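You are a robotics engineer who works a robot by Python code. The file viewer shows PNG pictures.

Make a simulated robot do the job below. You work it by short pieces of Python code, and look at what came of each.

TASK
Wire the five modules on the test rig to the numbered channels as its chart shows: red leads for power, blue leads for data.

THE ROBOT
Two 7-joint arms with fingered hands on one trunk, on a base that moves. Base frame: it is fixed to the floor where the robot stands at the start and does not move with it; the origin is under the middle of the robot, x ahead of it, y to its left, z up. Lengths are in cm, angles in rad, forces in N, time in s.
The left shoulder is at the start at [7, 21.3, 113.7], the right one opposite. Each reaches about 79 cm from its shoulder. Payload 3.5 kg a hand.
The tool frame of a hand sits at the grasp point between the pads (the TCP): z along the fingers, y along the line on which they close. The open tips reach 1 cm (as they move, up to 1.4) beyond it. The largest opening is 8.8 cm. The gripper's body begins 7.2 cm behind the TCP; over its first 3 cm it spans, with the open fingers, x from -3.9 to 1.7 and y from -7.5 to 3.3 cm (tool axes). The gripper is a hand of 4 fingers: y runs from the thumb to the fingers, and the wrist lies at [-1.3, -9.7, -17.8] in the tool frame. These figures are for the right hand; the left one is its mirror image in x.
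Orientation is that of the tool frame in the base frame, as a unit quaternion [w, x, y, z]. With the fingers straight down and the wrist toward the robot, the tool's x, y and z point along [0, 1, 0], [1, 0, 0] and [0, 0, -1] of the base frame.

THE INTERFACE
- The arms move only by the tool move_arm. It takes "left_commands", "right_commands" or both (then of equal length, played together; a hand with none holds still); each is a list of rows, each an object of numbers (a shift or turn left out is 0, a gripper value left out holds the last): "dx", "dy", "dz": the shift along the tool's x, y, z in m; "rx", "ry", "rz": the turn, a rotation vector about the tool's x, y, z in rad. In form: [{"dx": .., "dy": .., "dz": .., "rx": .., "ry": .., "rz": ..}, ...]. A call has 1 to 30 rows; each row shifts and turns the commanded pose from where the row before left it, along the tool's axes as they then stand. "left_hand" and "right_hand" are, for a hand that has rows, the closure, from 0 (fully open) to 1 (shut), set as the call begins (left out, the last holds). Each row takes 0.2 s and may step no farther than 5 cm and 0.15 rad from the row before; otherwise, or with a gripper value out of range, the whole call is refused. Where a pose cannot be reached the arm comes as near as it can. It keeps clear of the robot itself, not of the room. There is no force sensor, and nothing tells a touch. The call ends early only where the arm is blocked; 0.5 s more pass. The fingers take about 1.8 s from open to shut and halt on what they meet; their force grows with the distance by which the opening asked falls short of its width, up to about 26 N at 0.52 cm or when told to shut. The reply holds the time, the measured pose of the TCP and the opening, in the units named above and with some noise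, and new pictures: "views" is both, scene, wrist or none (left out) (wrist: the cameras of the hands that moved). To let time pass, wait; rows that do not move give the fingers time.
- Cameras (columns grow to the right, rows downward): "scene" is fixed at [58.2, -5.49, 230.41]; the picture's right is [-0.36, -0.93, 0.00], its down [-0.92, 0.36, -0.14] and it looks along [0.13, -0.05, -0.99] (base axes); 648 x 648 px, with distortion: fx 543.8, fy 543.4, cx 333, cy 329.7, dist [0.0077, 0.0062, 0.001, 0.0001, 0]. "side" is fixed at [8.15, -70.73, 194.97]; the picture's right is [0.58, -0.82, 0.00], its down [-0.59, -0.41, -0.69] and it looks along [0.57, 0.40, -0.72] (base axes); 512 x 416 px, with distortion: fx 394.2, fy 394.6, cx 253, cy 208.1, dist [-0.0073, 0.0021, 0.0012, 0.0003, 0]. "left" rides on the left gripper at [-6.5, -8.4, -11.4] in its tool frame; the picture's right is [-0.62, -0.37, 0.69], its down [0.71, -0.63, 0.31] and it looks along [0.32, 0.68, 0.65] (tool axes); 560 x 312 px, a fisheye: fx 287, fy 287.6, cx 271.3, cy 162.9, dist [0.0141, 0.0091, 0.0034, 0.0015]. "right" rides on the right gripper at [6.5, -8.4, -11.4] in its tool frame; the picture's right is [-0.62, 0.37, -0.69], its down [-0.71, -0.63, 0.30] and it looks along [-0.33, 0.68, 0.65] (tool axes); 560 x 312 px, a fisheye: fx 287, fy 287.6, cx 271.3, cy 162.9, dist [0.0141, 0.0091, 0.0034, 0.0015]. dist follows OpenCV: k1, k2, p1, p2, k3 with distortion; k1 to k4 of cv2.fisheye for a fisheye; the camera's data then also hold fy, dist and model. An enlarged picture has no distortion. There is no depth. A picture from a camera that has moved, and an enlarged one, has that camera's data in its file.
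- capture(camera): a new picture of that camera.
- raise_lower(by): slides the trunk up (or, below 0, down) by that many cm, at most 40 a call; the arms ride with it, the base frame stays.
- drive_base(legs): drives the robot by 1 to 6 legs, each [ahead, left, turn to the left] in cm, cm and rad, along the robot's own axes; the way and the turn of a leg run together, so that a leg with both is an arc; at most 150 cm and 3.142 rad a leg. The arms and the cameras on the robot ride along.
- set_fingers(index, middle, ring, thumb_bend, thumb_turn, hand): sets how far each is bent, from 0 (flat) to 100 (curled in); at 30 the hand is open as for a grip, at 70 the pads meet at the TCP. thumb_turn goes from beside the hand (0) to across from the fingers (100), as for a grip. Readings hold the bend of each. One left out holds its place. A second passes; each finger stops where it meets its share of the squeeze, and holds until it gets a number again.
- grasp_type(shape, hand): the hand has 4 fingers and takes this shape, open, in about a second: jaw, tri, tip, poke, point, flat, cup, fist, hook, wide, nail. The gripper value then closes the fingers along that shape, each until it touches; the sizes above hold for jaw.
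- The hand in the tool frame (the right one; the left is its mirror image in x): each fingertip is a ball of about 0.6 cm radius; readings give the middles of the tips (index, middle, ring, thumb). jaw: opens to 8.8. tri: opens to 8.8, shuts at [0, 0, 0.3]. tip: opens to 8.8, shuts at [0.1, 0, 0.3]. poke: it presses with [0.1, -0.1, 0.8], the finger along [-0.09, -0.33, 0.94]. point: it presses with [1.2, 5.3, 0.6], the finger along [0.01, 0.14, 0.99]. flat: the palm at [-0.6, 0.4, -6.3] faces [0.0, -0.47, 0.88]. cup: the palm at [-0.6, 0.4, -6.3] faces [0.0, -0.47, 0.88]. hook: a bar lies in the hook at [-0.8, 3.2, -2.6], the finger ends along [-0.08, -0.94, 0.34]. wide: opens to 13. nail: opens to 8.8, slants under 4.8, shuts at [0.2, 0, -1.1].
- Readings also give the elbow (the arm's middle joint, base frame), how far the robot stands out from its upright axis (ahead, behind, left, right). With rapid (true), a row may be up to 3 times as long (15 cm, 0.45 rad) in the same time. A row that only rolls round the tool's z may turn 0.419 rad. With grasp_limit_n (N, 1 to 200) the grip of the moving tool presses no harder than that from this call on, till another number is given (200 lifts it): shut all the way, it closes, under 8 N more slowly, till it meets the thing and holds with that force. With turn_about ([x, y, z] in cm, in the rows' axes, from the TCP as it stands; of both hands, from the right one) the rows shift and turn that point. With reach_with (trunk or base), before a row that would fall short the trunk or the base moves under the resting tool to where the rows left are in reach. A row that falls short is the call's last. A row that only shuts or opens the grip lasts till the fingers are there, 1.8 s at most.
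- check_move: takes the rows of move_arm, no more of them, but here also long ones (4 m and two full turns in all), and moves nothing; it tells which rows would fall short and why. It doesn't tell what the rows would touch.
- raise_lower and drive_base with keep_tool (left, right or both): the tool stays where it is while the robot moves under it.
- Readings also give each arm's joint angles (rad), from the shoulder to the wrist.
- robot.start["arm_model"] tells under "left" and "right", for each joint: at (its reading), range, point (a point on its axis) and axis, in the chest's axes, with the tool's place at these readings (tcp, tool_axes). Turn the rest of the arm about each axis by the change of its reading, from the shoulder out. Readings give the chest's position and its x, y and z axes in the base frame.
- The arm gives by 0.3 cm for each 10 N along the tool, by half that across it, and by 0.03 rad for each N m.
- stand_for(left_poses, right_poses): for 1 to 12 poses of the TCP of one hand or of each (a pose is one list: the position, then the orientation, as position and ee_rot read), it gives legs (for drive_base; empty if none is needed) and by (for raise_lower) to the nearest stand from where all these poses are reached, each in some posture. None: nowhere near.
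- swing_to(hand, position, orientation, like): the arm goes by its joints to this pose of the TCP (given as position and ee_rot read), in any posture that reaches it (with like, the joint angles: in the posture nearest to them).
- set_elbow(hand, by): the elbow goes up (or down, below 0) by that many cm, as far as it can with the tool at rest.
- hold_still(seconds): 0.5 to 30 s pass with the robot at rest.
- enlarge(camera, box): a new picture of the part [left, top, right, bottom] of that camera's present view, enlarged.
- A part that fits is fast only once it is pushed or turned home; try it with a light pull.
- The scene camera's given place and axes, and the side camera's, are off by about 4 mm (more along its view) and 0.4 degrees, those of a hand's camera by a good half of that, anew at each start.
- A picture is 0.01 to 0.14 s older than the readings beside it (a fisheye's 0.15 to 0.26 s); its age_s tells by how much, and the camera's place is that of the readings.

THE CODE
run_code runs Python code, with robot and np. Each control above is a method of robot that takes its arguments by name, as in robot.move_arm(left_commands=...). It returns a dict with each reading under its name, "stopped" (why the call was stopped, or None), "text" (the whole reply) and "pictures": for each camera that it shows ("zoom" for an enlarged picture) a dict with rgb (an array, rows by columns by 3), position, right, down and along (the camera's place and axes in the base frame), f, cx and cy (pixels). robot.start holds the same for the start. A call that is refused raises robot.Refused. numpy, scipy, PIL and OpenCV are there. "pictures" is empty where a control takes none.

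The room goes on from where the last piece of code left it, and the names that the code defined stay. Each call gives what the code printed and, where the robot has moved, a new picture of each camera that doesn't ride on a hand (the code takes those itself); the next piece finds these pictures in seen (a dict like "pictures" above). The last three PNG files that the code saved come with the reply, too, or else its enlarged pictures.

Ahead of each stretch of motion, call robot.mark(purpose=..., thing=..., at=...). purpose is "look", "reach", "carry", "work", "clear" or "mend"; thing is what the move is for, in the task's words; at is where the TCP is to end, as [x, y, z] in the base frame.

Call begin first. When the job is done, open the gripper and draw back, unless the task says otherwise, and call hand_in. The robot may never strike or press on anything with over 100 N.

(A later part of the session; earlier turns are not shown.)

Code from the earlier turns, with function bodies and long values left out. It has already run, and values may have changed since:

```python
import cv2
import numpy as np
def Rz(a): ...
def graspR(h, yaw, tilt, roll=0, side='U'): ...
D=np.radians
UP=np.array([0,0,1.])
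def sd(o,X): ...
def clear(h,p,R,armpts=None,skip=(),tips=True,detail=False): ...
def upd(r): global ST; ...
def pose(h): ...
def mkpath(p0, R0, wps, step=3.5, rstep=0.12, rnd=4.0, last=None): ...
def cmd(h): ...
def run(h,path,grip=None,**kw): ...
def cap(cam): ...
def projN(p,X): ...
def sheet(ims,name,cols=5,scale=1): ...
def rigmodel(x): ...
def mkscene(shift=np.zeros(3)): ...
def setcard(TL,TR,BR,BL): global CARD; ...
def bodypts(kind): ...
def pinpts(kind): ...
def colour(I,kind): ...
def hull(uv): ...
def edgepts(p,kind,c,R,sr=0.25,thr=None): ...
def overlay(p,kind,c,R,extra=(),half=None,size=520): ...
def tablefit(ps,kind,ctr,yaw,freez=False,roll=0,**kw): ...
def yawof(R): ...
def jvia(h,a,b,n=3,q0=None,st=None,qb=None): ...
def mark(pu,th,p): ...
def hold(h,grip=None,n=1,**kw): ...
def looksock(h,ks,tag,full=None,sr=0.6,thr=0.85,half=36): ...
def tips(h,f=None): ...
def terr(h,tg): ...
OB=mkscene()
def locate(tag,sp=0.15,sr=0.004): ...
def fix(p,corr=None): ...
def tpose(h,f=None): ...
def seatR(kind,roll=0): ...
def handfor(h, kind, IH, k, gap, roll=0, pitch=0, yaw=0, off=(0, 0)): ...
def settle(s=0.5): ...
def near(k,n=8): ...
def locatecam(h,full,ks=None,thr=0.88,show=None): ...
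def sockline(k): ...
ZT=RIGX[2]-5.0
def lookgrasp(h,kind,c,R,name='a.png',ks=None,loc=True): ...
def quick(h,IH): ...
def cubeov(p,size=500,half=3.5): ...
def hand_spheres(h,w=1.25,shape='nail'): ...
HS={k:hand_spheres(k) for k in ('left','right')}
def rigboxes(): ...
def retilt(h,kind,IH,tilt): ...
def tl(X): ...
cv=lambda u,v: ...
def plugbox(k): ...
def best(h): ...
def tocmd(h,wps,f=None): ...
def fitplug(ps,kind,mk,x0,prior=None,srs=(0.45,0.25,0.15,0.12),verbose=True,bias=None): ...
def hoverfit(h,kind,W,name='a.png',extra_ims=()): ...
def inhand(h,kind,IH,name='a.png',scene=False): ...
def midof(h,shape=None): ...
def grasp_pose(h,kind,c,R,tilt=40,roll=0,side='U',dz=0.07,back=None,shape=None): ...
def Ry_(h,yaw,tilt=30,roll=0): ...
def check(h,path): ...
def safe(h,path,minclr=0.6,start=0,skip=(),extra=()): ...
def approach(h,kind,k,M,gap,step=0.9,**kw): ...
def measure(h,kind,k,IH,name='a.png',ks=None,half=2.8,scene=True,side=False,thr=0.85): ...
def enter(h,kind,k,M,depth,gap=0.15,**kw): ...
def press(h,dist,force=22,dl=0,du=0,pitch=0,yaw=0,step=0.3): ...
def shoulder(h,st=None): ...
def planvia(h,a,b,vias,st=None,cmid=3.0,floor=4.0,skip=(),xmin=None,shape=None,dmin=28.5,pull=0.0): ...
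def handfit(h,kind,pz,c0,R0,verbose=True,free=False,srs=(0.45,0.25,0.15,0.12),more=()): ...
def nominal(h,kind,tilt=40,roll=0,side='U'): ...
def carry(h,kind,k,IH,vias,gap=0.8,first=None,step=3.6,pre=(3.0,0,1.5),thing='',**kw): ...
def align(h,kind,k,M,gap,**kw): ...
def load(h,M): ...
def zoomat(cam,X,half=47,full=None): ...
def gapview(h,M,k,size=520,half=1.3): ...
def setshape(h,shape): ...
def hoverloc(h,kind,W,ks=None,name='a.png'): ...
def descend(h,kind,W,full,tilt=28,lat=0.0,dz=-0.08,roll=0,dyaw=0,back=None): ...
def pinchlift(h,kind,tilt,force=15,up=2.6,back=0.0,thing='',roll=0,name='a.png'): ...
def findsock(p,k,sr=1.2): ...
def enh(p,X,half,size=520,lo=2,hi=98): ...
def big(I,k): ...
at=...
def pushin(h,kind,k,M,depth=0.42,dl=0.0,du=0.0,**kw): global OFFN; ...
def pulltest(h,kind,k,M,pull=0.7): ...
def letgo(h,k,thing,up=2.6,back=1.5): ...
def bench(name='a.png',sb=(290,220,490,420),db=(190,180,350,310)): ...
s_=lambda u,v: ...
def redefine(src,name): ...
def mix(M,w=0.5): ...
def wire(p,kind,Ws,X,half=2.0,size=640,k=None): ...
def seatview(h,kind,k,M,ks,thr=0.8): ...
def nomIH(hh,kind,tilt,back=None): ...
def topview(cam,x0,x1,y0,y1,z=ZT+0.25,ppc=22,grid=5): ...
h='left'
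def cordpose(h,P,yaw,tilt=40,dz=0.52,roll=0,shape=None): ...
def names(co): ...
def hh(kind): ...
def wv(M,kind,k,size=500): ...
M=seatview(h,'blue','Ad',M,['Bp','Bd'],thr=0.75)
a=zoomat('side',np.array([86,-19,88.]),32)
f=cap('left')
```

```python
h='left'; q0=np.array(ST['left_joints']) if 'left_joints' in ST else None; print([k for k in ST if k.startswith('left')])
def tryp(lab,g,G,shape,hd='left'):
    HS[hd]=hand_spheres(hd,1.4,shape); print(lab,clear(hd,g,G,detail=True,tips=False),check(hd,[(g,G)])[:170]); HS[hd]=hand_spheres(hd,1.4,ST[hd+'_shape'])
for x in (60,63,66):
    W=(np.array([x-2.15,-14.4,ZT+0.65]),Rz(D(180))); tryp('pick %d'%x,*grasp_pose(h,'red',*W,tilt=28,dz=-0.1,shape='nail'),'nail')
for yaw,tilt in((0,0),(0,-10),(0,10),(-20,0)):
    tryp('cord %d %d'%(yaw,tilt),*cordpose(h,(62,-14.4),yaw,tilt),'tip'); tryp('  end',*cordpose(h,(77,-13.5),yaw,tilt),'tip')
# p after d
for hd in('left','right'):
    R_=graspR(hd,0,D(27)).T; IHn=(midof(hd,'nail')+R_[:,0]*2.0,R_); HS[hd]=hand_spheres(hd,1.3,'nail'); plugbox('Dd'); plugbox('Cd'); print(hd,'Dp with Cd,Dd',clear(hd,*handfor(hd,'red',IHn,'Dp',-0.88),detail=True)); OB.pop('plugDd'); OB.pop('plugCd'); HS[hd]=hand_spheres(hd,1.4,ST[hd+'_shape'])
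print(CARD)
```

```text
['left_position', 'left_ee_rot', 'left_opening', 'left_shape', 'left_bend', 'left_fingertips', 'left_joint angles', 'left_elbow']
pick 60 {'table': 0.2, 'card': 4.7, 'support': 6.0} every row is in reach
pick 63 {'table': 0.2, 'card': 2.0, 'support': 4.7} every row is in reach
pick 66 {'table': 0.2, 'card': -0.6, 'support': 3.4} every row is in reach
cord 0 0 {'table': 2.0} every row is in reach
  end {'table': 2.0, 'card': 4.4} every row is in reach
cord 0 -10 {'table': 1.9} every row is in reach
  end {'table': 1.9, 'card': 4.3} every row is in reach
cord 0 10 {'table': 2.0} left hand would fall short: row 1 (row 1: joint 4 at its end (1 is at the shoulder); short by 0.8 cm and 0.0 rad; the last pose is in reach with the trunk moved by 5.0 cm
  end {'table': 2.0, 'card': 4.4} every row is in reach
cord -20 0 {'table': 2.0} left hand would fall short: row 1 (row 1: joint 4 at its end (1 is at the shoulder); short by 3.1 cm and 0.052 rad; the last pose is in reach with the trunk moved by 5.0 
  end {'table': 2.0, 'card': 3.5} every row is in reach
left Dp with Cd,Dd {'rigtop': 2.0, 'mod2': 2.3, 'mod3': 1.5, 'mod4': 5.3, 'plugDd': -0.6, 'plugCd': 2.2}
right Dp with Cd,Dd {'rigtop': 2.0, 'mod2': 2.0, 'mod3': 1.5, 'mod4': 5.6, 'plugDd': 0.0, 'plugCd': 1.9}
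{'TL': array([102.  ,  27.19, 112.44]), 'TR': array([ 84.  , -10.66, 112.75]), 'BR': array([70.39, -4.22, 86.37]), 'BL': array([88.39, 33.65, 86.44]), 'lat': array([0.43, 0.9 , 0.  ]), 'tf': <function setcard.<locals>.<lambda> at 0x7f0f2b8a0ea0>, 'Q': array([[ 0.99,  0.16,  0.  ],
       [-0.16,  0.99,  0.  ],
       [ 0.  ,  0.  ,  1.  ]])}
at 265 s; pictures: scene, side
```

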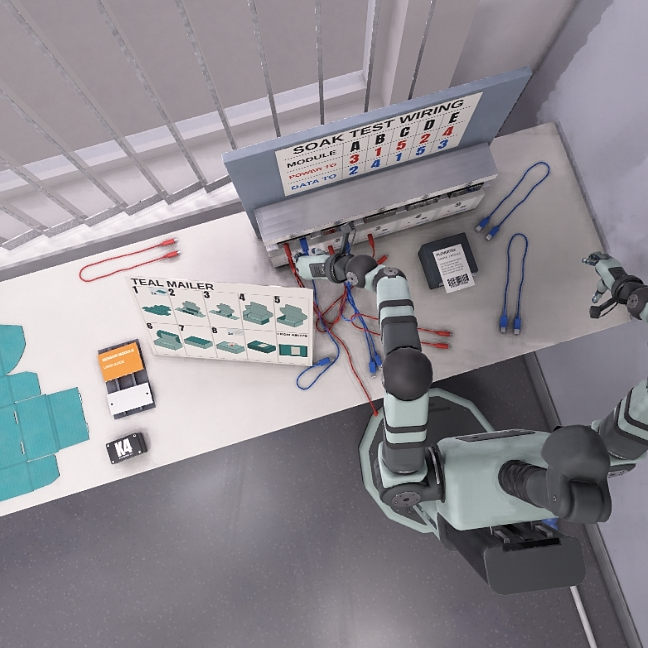

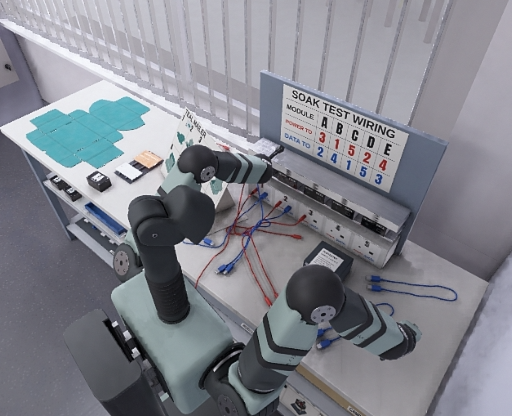

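```python
def cordy(p,x,y0,col='red',z=ZT+0.22,w=1.5):
    ys=np.arange(y0-w,y0+w,0.02); u=projN(fix(p),np.c_[np.full_like(ys,x),ys,np.full_like(ys,z)]).astype(np.float32)
    c=cv2.remap(p['rgb'],u[None,:,0],u[None,:,1],cv2.INTER_LINEAR)[0].astype(float); s=c[:,0]-c[:,2]; s=s if col=='red' else -s; s=np.maximum(s-0.5*s.max(),0); return (ys*s).sum()/s.sum()
z1=zoomat('scene',[63,-14,ZT],54); z2=zoomat('side',[63,-14,ZT],43)
for x in(57,58.3,60,64,68,72): print(x,round(cordy(z1,x,-14.3),2),round(cordy(z2,x,-14.3),2))
y0=cordy(z1,58.5,-14.3)
g,G=cordpose(h,(58.5,y0),-178,32); D_=[cordpose(h,(58.5+14*t,y0+0.7*t),-178+8*t,32-40*t,dz=0.52+0.12*min(1,t*4)) for t in np.arange(1,11)/10]
a=best(h); hov=(g+UP*3.0,G)
V=planvia(h,a,hov,[(np.array([86,-21,105.]),Ry_(h,-35,25,0)),(np.array([75,-26,100.]),Ry_(h,-100,20,0)),(np.array([63,-20,94.]),Ry_(h,-160,28,0))])
wps=tocmd(h,V+[hov,(g+UP*0.8,G),(g,G)]); drag=tocmd(h,D_)
path=mkpath(*cmd(h),wps[:4],step=3.8,rstep=0.14,rnd=3); path+=mkpath(*wps[3],wps[4:5],step=1.2)+[wps[5]]
safe(h,path+drag,minclr=0.6,start=1)
```

```text
57 -14.67 -14.42
58.3 -14.59 -14.15
60 -14.37 -13.8
64 -13.87 -13.29
68 -13.81 -13.33
72 -13.82 -13.61
plan: len 73 min clr-need -0.0 wrist dist 31.9..42.7
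[array([ 88.32, -18.42, 101.56]), array([ 77.44, -20.41,  96.65]), array([ 64.24, -17.6 ,  91.84])]
left 36 rows; worst clr (1.35, 'table', 25) min margin 0.34 max err 0.00 q [ 1.98  1.48  1.    2.14  0.79 -0.15 -2.09] elbow [ 51.25  14.22 114.23]
every row is in reach
at 265 s; pictures: scene, side, 1048_zoom.png, 1050_zoom.png
```

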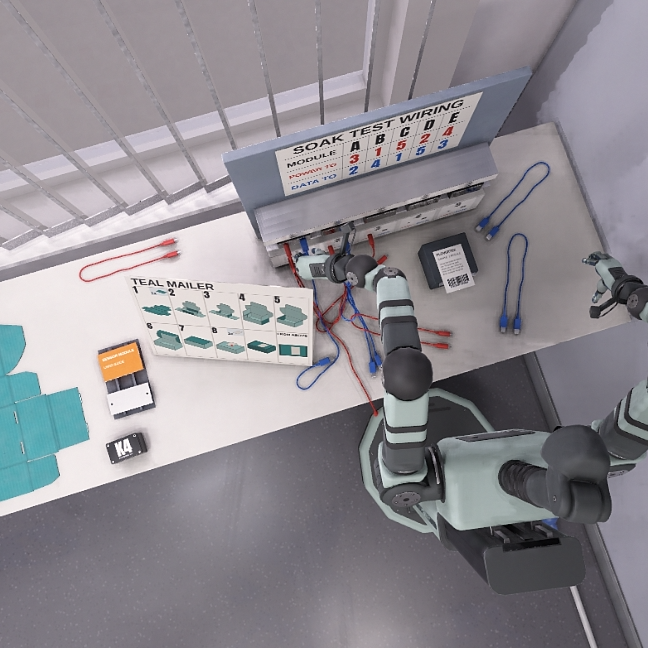

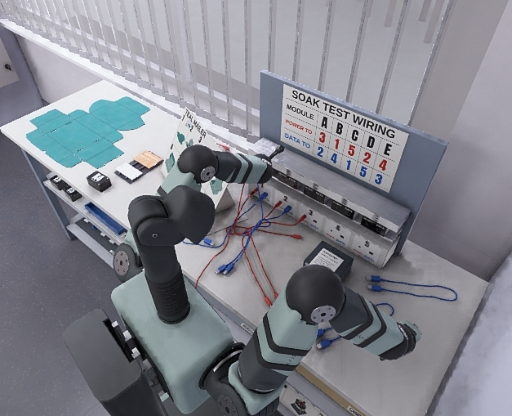

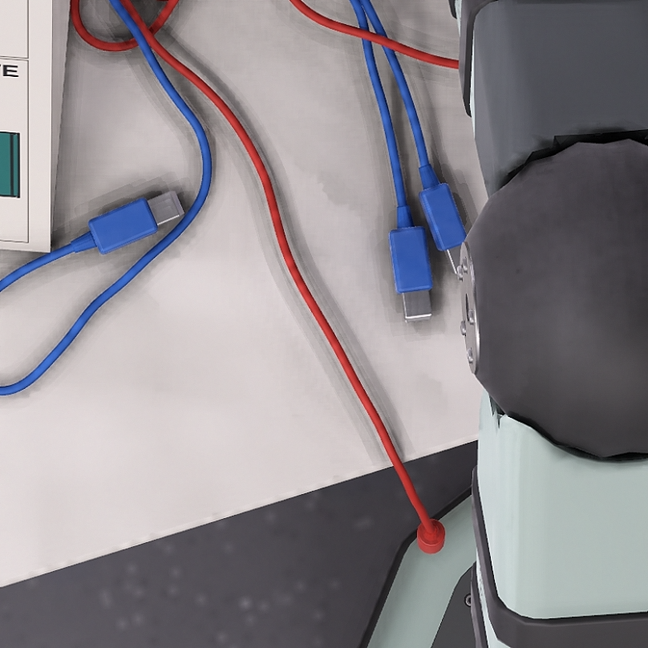

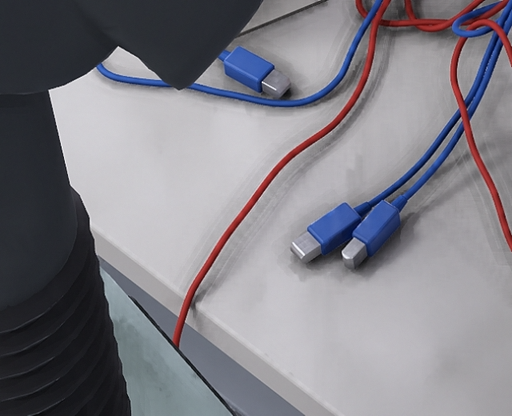

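```python
def cordpt(x,y0,col='red'):
    zs=np.array([0.2,1.4]); d=[cordy(z1,x,y0,col,ZT+z)-cordy(z2,x,y0,col,ZT+z) for z in zs]; z=zs[0]+(zs[1]-zs[0])*d[0]/(d[0]-d[1]); return np.array([x,cordy(z1,x,y0,col,ZT+z),z])
for x in(57,58,59,60,62): print(cordpt(x,-14.3))
P=cordpt(59.3,-14.3); y0=P[1]; zc=P[2]-0.15
g,G=cordpose(h,P,-174,30,dz=zc); D_=[cordpose(h,(59.3+13.7*t,y0+0.5*t),-174+4*t,30-36*t,dz=zc+1.4*np.sin(np.pi*t)-0.2*t) for t in np.arange(1,11)/10]
hov=(g+UP*3.0,G); wps=tocmd(h,V+[hov,(g+UP*0.8,G),(g,G)]); drag=tocmd(h,D_)
path=mkpath(*cmd(h),wps[:4],step=3.8,rstep=0.14,rnd=3); path+=mkpath(*wps[3],wps[4:5],step=1.2)+[wps[5]]
safe(h,path+drag,minclr=0.6,start=1)
mark('mend','cord of the red lead whose plug hangs over the edge',g); run(h,path,grip=0.745); settle()
f=cap(h); sheet([big(f['rgb'],2)],'a.png',1); print(tips(h,f),P+[0,0,ZT])
```

```text
[ 57.   -14.64   0.74]
[ 58.   -14.57   1.07]
[ 59.   -14.44   1.24]
[ 60.   -14.3    1.37]
[ 62.   -14.09   1.38]
left 35 rows; worst clr (1.17, 'card', 34) min margin 0.34 max err 0.00 q [ 1.97  1.45  1.02  2.1   0.8  -0.2  -2.07] elbow [ 52.02  13.85 114.58]
every row is in reach
left t=271.5 at [ 59.59 -14.42  87.18] err [ 0.2  0.  -0.2] rot err deg [-0.08 -0.38  0.26] open 2.24
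[array([ 59.67, -16.19,  86.95]), array([ 59.24, -12.65,  87.06])] [ 59.3  -14.39  87.42]
at 272 s; pictures: scene, side, a.png
```

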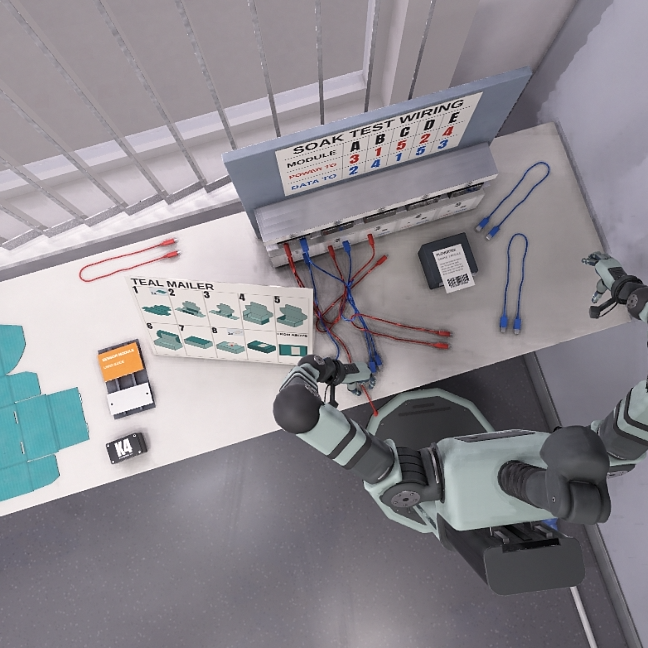

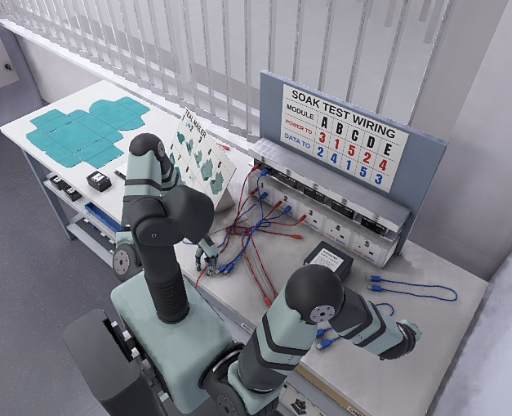

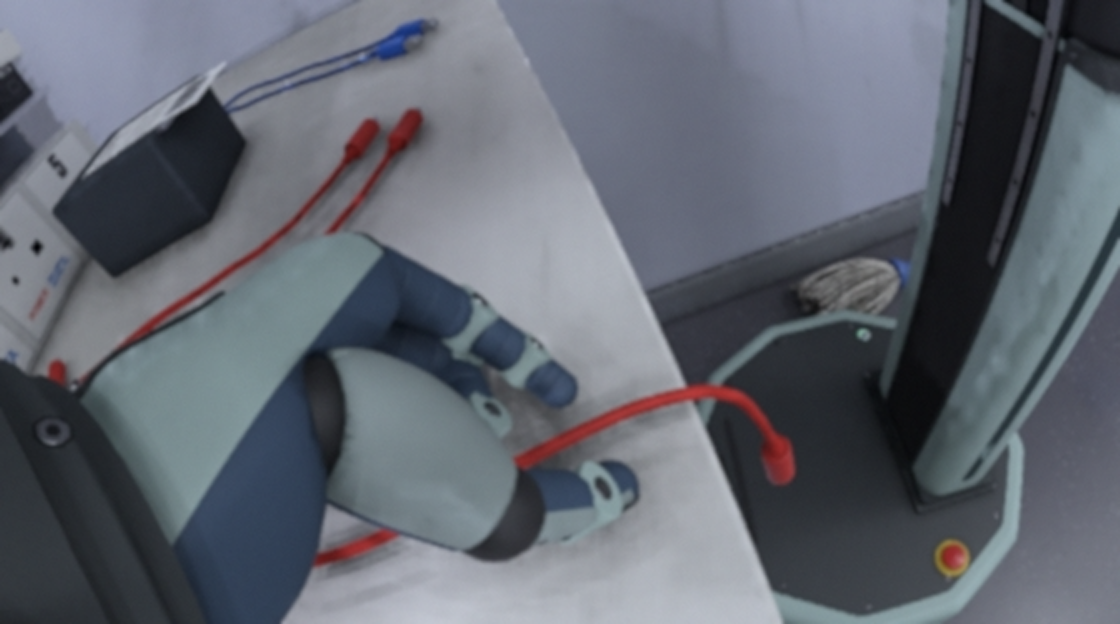

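```python
zc=P[2]-0.05
D_=[cordpose(h,(59.3+13.7*t,y0+0.2*t),-174+12*t,30-42*t,dz=zc+1.3*np.sin(np.pi*t)-0.3*t) for t in np.arange(1,11)/10]
drag=tocmd(h,D_); safe(h,drag,minclr=1.5)
p0,R0=cmd(h); run(h,[(p0+UP*0.15,R0)]); hold(h,1.0,grasp_limit_n=6)
f=cap(h); I0=f['rgb']
mark('mend','draw the hanging red plug back onto the bench',D_[-1][0]); run(h,drag); settle()
f=cap(h); sheet([big(I0,1.4),big(f['rgb'],1.4)],'a.png',2)
```

```text
left 10 rows; worst clr (2.51, 'table', 9) min margin 0.28 max err 0.00 q [ 2.37  0.27 -0.6   2.24 -0.89  0.04 -1.65] elbow [ 62.04  -8.66 131.96]
every row is in reach
left t=272.5 at [ 59.63 -14.36  87.38] err [ 0.24  0.06 -0.15] rot err deg [-0.07 -0.49  0.26] open 2.24
open 0.0 tips [-0.02, 0.66, 0.38] [0.07, -0.59, 0.45] None
left t=277.1 at [ 73.4  -14.31  87.48] err [ 0.65 -0.12 -0.06] rot err deg [-0.08 -0.1  -0.21] open 0.0
at 278 s; pictures: scene, side, a.png
```

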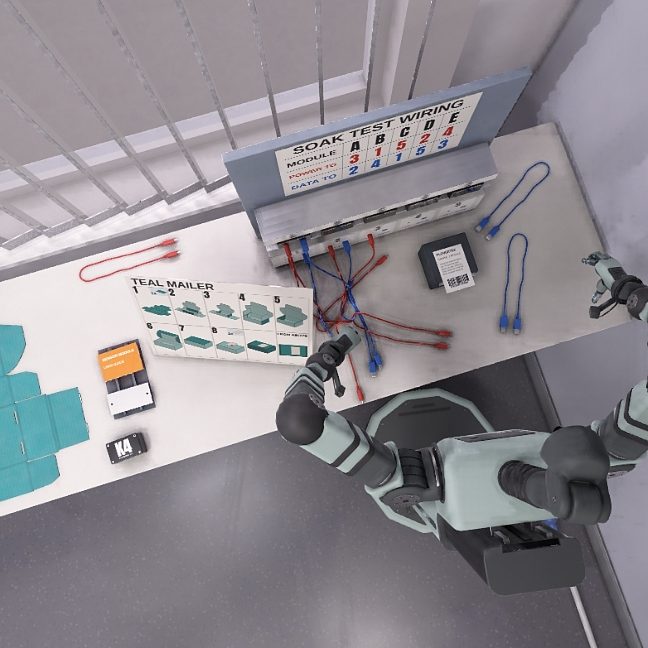

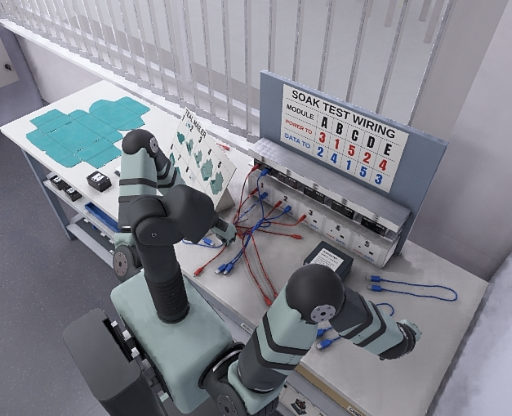

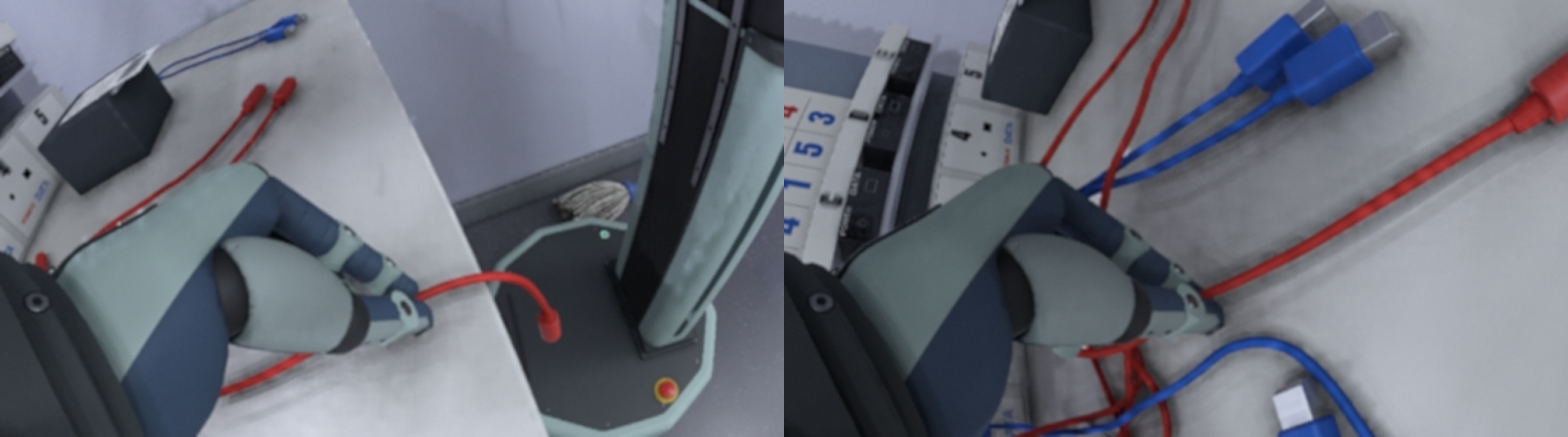

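```python
def armclr(h,p=None,R=None,el=None):
    if p is None: p,R=best(h)
    el=np.array(ST[h+'_elbow']) if el is None else el; wr=p+R@np.array([1.26 if h=='left' else -1.26,-9.69,-17.79])
    P=np.array([wr+(el-wr)*t for t in np.linspace(0,1,9)]); rad=np.linspace(4.0,5.5,9)
    return {k:round(float((sd(o,P)-rad).min()),1) for k,o in OB.items() if (sd(o,P)-rad).min()<8},wr,el
print(armclr(h),clear(h,*best(h),detail=True))
SC=cap('scene'); c=at(SC,(361,397)); ps=[zoomat('scene',c,54),zoomat('side',c,43)]
W=tablefit(ps,'red',c,D(176)); sheet([overlay(p,'red',*W,size=400,half=3) for p in ps]+[zoomat('scene',[72,-14,ZT],54)['rgb']],'a.png',3)
e=cordpose(h,(76.5,-14.6),-158,-20,dz=1.0); print(armclr(h,*e),clear(h,*e,detail=True))
```

```text
({'card': 7.1, 'support': 6.9}, array([ 67.8 ,  -5.6 , 105.21]), array([ 58.02,   0.85, 132.09])) {'table': 0.5, 'card': 3.0}
fit n [52, 51] med|r| 0.020 inl 0.98
red centre [ 58.3  -12.89  86.78] yaw 176.3 pitch 0.0
({'card': 6.2, 'support': 7.9}, array([ 68.27,  -7.47, 104.55]), array([ 58.02,   0.85, 132.09])) {'table': 0.4, 'card': 2.5}
at 278 s; pictures: a.png
```

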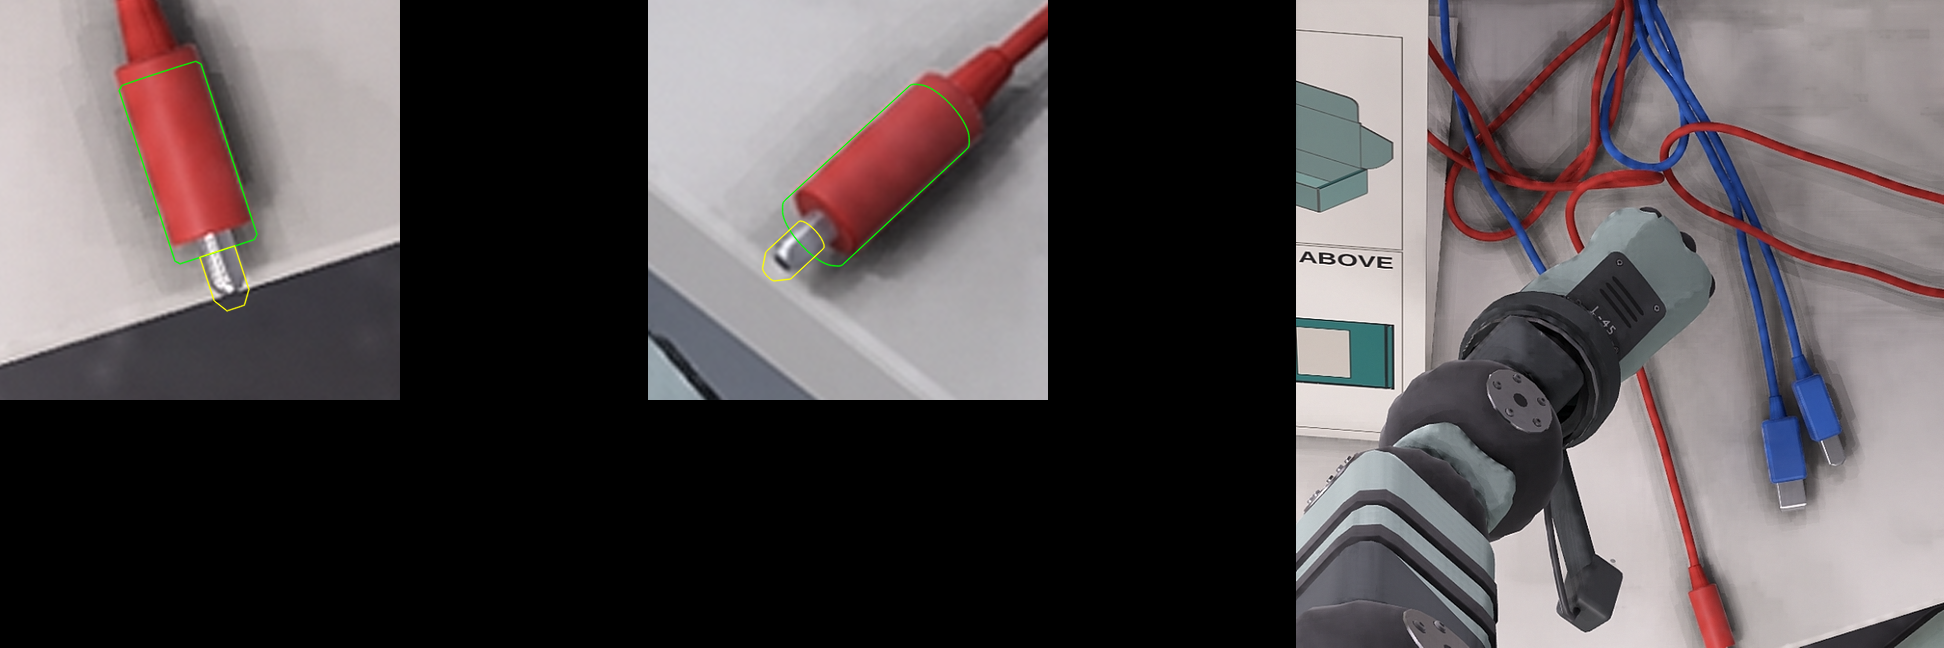

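```python
e=cordpose(h,(76.7,-14.4),-158,-18,dz=0.95); p0,R0=cmd(h); path=mkpath(p0,R0,tocmd(h,[e]),step=1.1); safe(h,path,minclr=1.0)
mark('mend','draw the hanging red plug back onto the bench',e[0]); run(h,path); hold(h,0.8,grasp_limit_n=5); settle()
sheet([topview('scene',52,88,-28,0,ppc=18),topview('side',52,88,-28,0,ppc=18),big(cap(h)['rgb'],1.2)],'a.png',3)
```

```text
left 5 rows; worst clr (2.12, 'card', 4) min margin 0.26 max err 0.00 q [ 2.34  0.26 -0.54  2.21 -0.84  0.21 -1.6 ] elbow [ 62.91  -9.43 131.66]
every row is in reach
left t=279.4 at [ 76.52 -14.38  87.3 ] err [ 0.2   0.13 -0.04] rot err deg [ 0.05 -0.02 -0.07] open 0.0
open 1.6 tips [-0.03, 1.52, 0.4] [-0.04, -1.65, 0.19] None
at 281 s; pictures: scene, side
```

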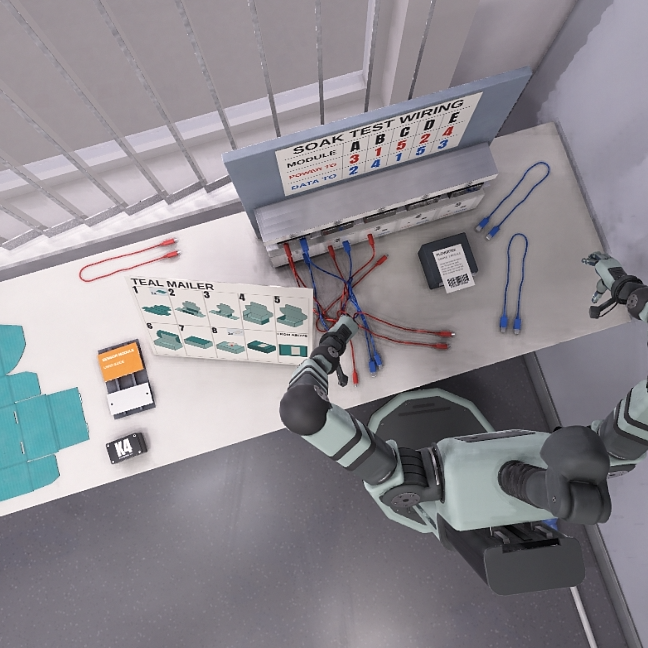

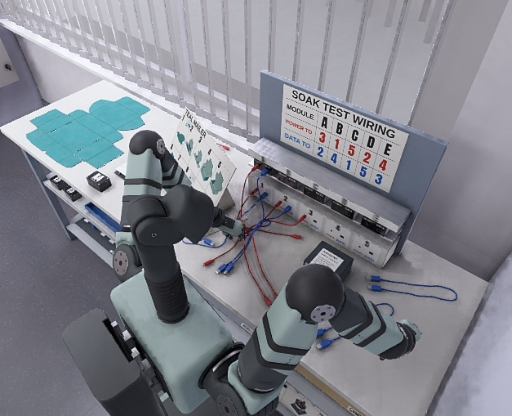

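View /tmp/a.png

```text
The path /tmp/a.png does not exist. Please provide a valid path.
```

```python
sheet([topview('scene',56,88,-28,-2,ppc=19),topview('side',56,88,-28,-2,ppc=19)],'a.png',2); sheet([big(cap(h)['rgb'],1.8)],'b.png',1)
```

```text
at 281 s; pictures: a.png, b.png
```

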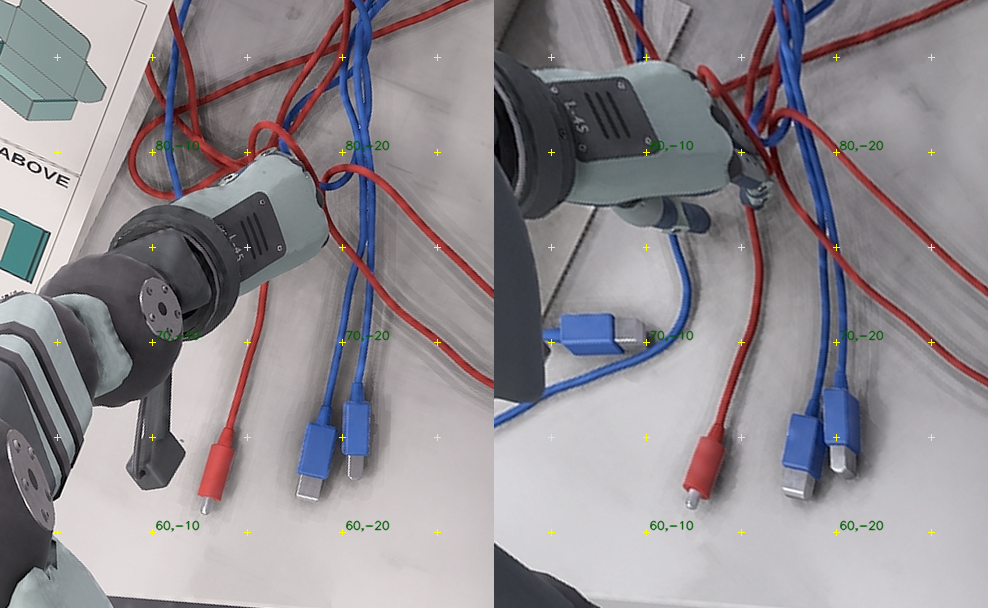

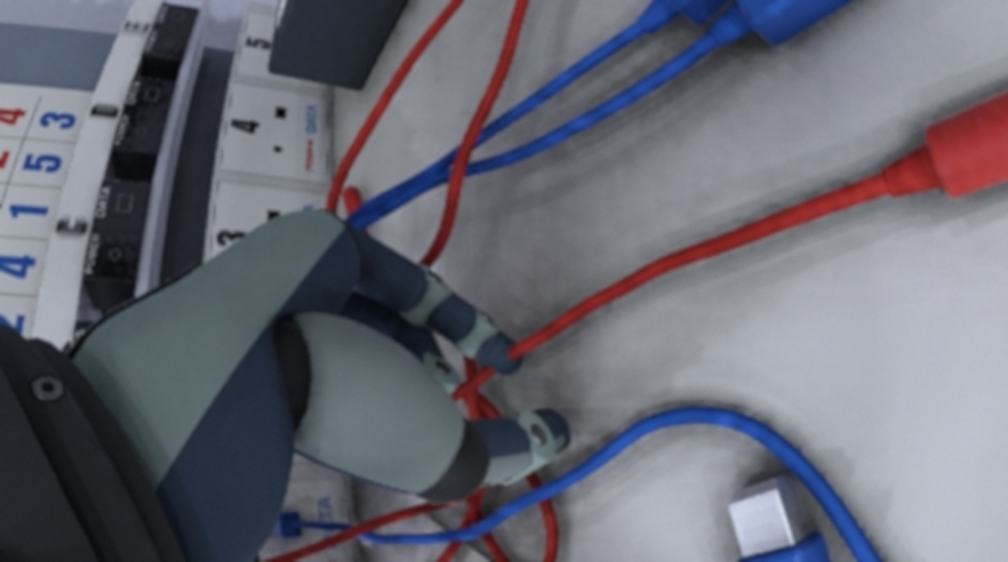

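```python
a=best(h); t1=(a[0]+np.array([-0.6,-0.6,1.6]),a[1]); t2=(a[0]+np.array([-2.5,-1.0,4.0]),Ry_(h,-162,-8,0))
path=mkpath(*cmd(h),tocmd(h,[t1,t2]),step=1.3,rnd=1); safe(h,path,minclr=0.8); mark('clear','red cord',t2[0]); run(h,path); settle()
sheet([topview('scene',56,88,-28,-2,ppc=15),topview('side',56,88,-28,-2,ppc=15),big(cap(h)['rgb'],1.4)],'a.png',3)
```

```text
left 6 rows; worst clr (2.47, 'card', 0) min margin 0.26 max err 0.00 q [ 2.46  0.19 -0.62  2.21 -0.9  -0.08 -1.47] elbow [ 60.5  -10.7  134.61]
every row is in reach
left t=282.8 at [ 73.92 -15.37  91.36] err [0.1  0.14 0.02] rot err deg [ 0.27 -0.57  0.01] open 1.97
at 286 s; pictures: scene, side
```

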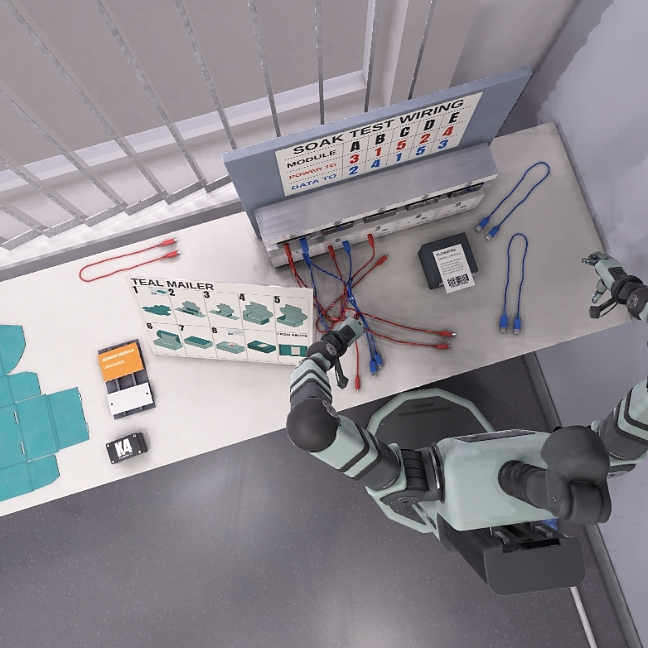

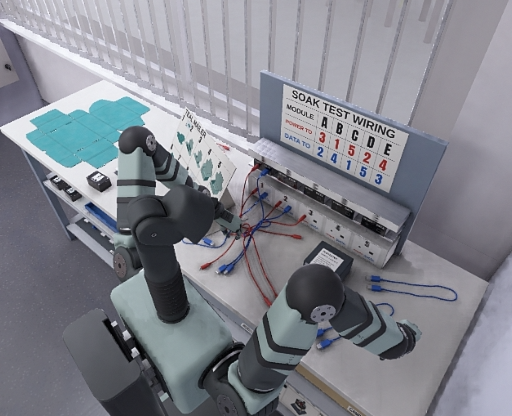

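```python
sheet([big(cap(h)['rgb'],1.7),big(zoomat('side',[72,-15,90],40)['rgb'],1.27)],'a.png',2)
```

```text
at 291 s; pictures: a.png
```

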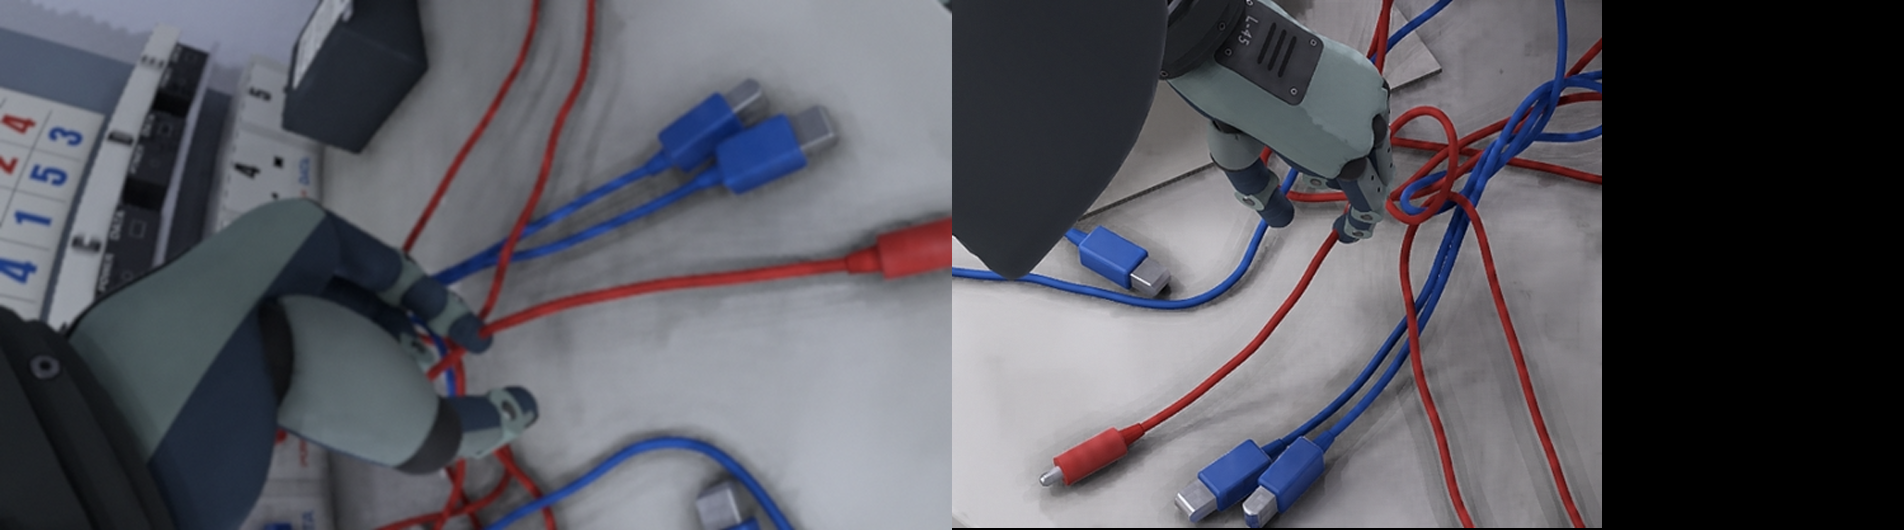

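```python
f=cap(h); T=tips(h,f); a=zoomat(h,T[0],40,f); b=zoomat('side',T[0],22); sheet([enh(a,T[0],1.6,560,0.5,99.5)[0],enh(b,T[0],2.5,560,0.5,99.5)[0]],'a.png',2)
print(ST['left_bend'],ST['left_fingertips'])
```

```text
[62.0, 93.0, 95.0, 61.0, 100.0] [[0.02, 1.33, 0.34], [0.68, -0.28, -3.98], [2.13, -0.56, -4.68], [-0.04, -1.65, 0.19]]
at 296 s; pictures: a.png
```

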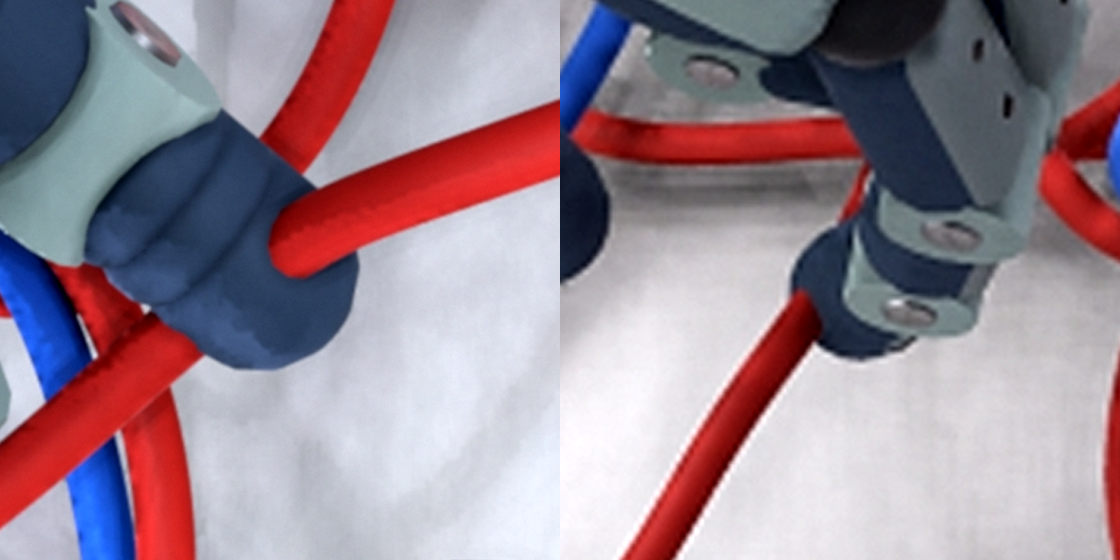

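```python
print(pose('right'),ST['right_joint angles'],ST['right_elbow'],ST['right_shape'],ST['right_opening'])
SC=cap('scene'); c=at(SC,(358,382)); ps=[zoomat('scene',c,54),zoomat('side',c,43)]
try:
    W=tablefit(ps,'red',c,D(165)); sheet([overlay(p,'red',*W,size=400,half=3) for p in ps],'a.png',2)
except Exception as e: print(e)
for pos,yaw,tilt in [((71.5,-10.5,95),-175,-5),((70.5,-10.5,96),-175,0),((70,-11,97),-170,5),((70,-11,97),-150,5)]:
    G=Ry_('left',yaw,tilt,0); p=np.array(pos,float); print(pos,yaw,tilt,clear('left',p,G,detail=True),armclr('left',p,G)[0],'cam',p+G@np.array([-6.5,-8.4,-11.4]),check('left',[(p,G)])[:60])
```

```text
(array([ 63.77, -74.58, 100.63]), array([[ 0.24,  0.97,  0.  ],
       [ 0.97, -0.24,  0.  ],
       [ 0.  , -0.  , -1.  ]])) [2.775, 0.021, -0.569, 2.196, -0.466, -0.009, -0.337] [40.9, -59.32, 140.26] jaw 8.75
fit n [72, 66] med|r| 0.024 inl 0.96
red centre [ 61.57 -13.33  86.78] yaw 159.4 pitch 0.0
(71.5, -10.5, 95) -175 -5 {'card': 3.5} {} cam [ 63.33  -2.78 105.79] every row is in reach
(70.5, -10.5, 96) -175 0 {'card': 4.4} {} cam [ 63.29  -2.7  107.4 ] every row is in reach
(70, -11, 97) -170 5 {'card': 4.8} {} cam [ 63.14  -3.68 108.92] every row is in reach
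(70, -11, 97) -150 5 {'card': 4.4} {} cam [ 61.05  -6.47 108.92] every row is in reach
at 303 s; pictures: scene, side, a.png
```

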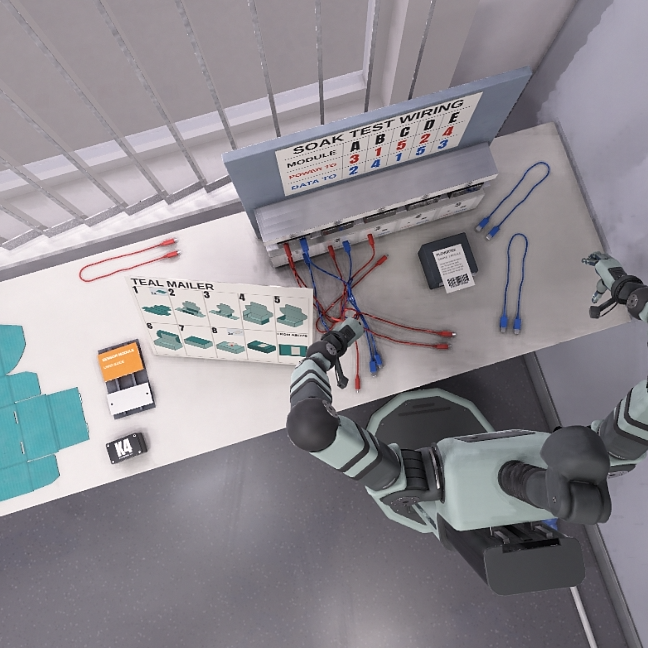

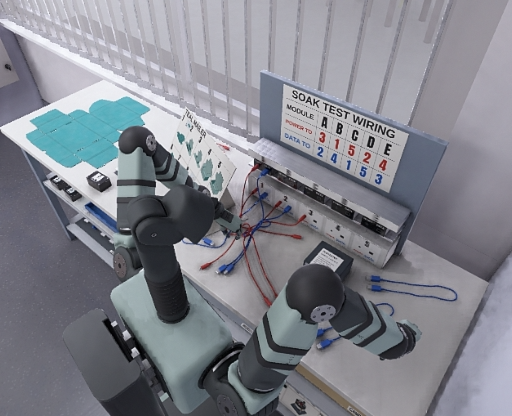

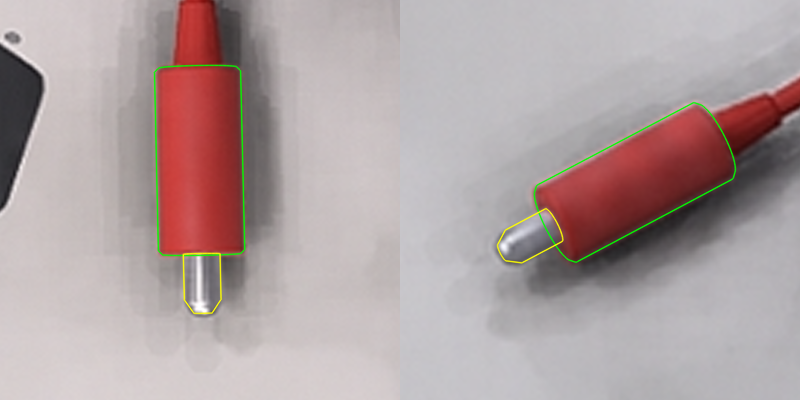

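```python
t2=(np.array([71.3,-9.8,94.3]),Ry_(h,-175,-4,0)); path=mkpath(*cmd(h),tocmd(h,[t2]),step=1.8); safe(h,path,minclr=1.0); mark('mend','free the red cord from the left index fingertip',t2[0]); run(h,path)
setshape(h,'nail'); settle()
sheet([big(cap(h)['rgb'],1.7),big(zoomat('side',[69,-13,91],40)['rgb'],1.27)],'a.png',2)
```

```text
left 6 rows; worst clr (3.28, 'card', 5) min margin 0.31 max err 0.00 q [ 2.53  0.28 -0.8   2.09 -1.   -0.5  -1.63] elbow [ 58.97  -7.07 135.4 ]
every row is in reach
left t=309.5 at [71.29 -9.61 94.31] err [0.2  0.17 0.04] rot err deg [-0.22 -0.48 -0.17] open 1.97
at 312 s; pictures: scene, side, a.png
```

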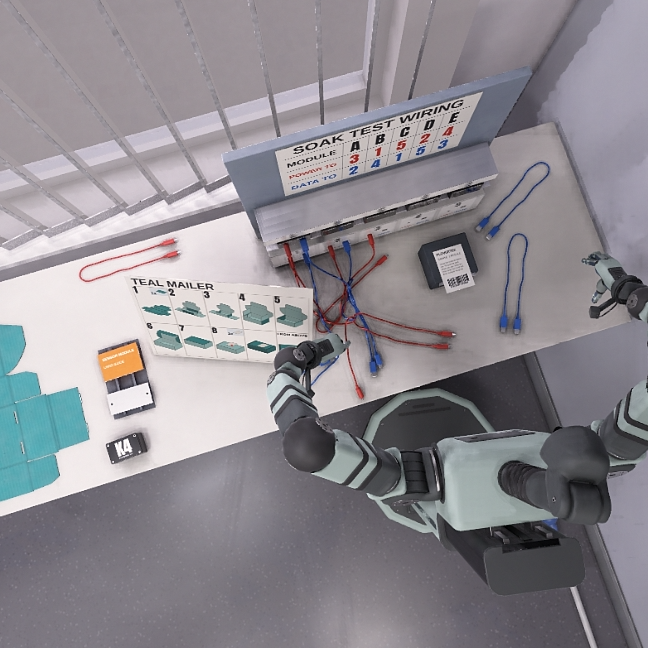

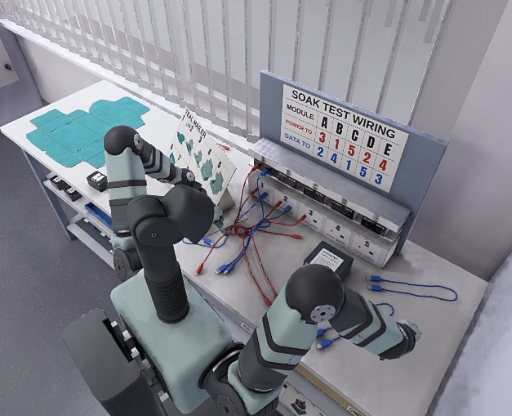

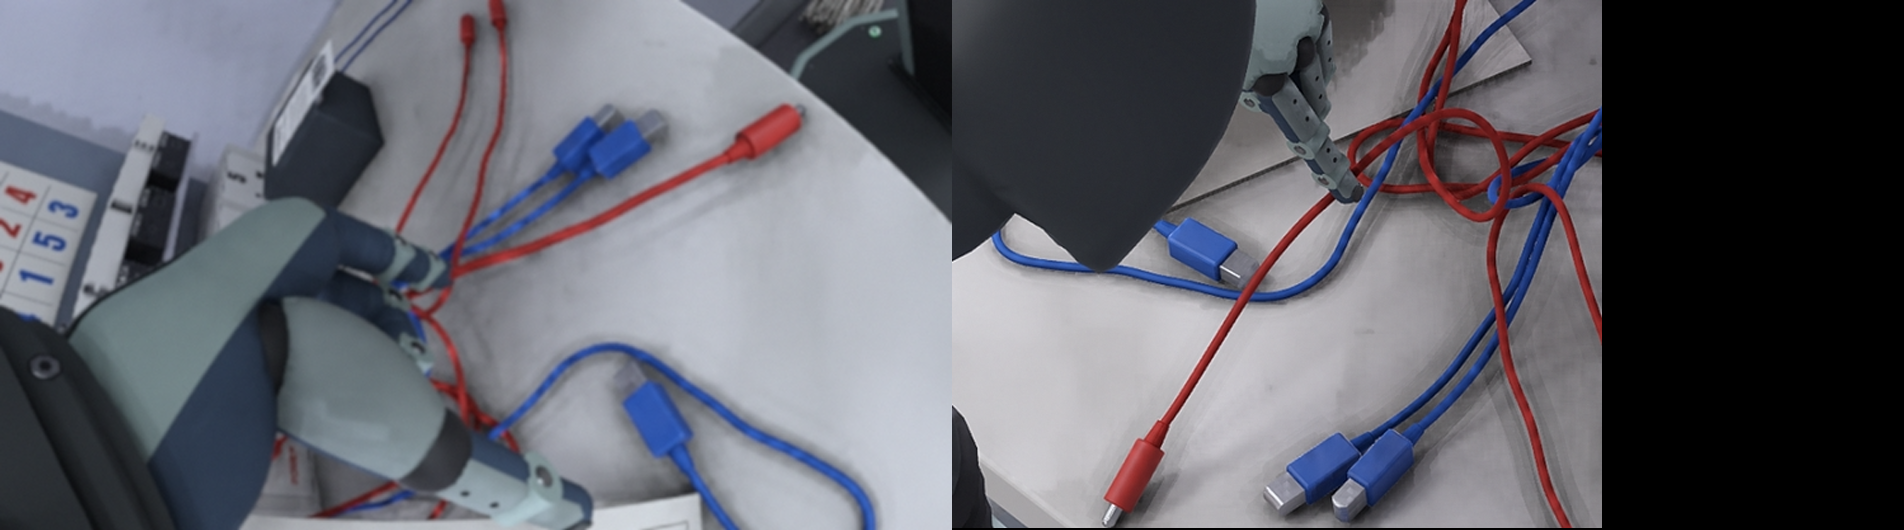

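```python
f=cap(h); T=tips(h,f); a=zoomat(h,T[0],40,f); b=zoomat('side',T[0],22); c_=zoomat('scene',T[0],30); sheet([enh(a,T[0],2,520,0.5,99.5)[0],enh(b,T[0],2.5,520,0.5,99.5)[0],enh(c_,T[0],4,520,0.5,99.5)[0]],'a.png',3); print(T)
SC=cap('scene'); c=at(SC,(360,392)); ps=[zoomat('scene',c,54),zoomat('side',c,43)]; W=tablefit(ps,'red',c,D(-172))
```

```text
[array([ 71.76, -14.44,  94.04]), array([71.  , -4.75, 94.  ])]
fit n [49, 13] med|r| 0.015 inl 0.90
red centre [ 59.57 -13.    86.78] yaw -179.0 pitch -0.0
at 319 s; pictures: a.png
```

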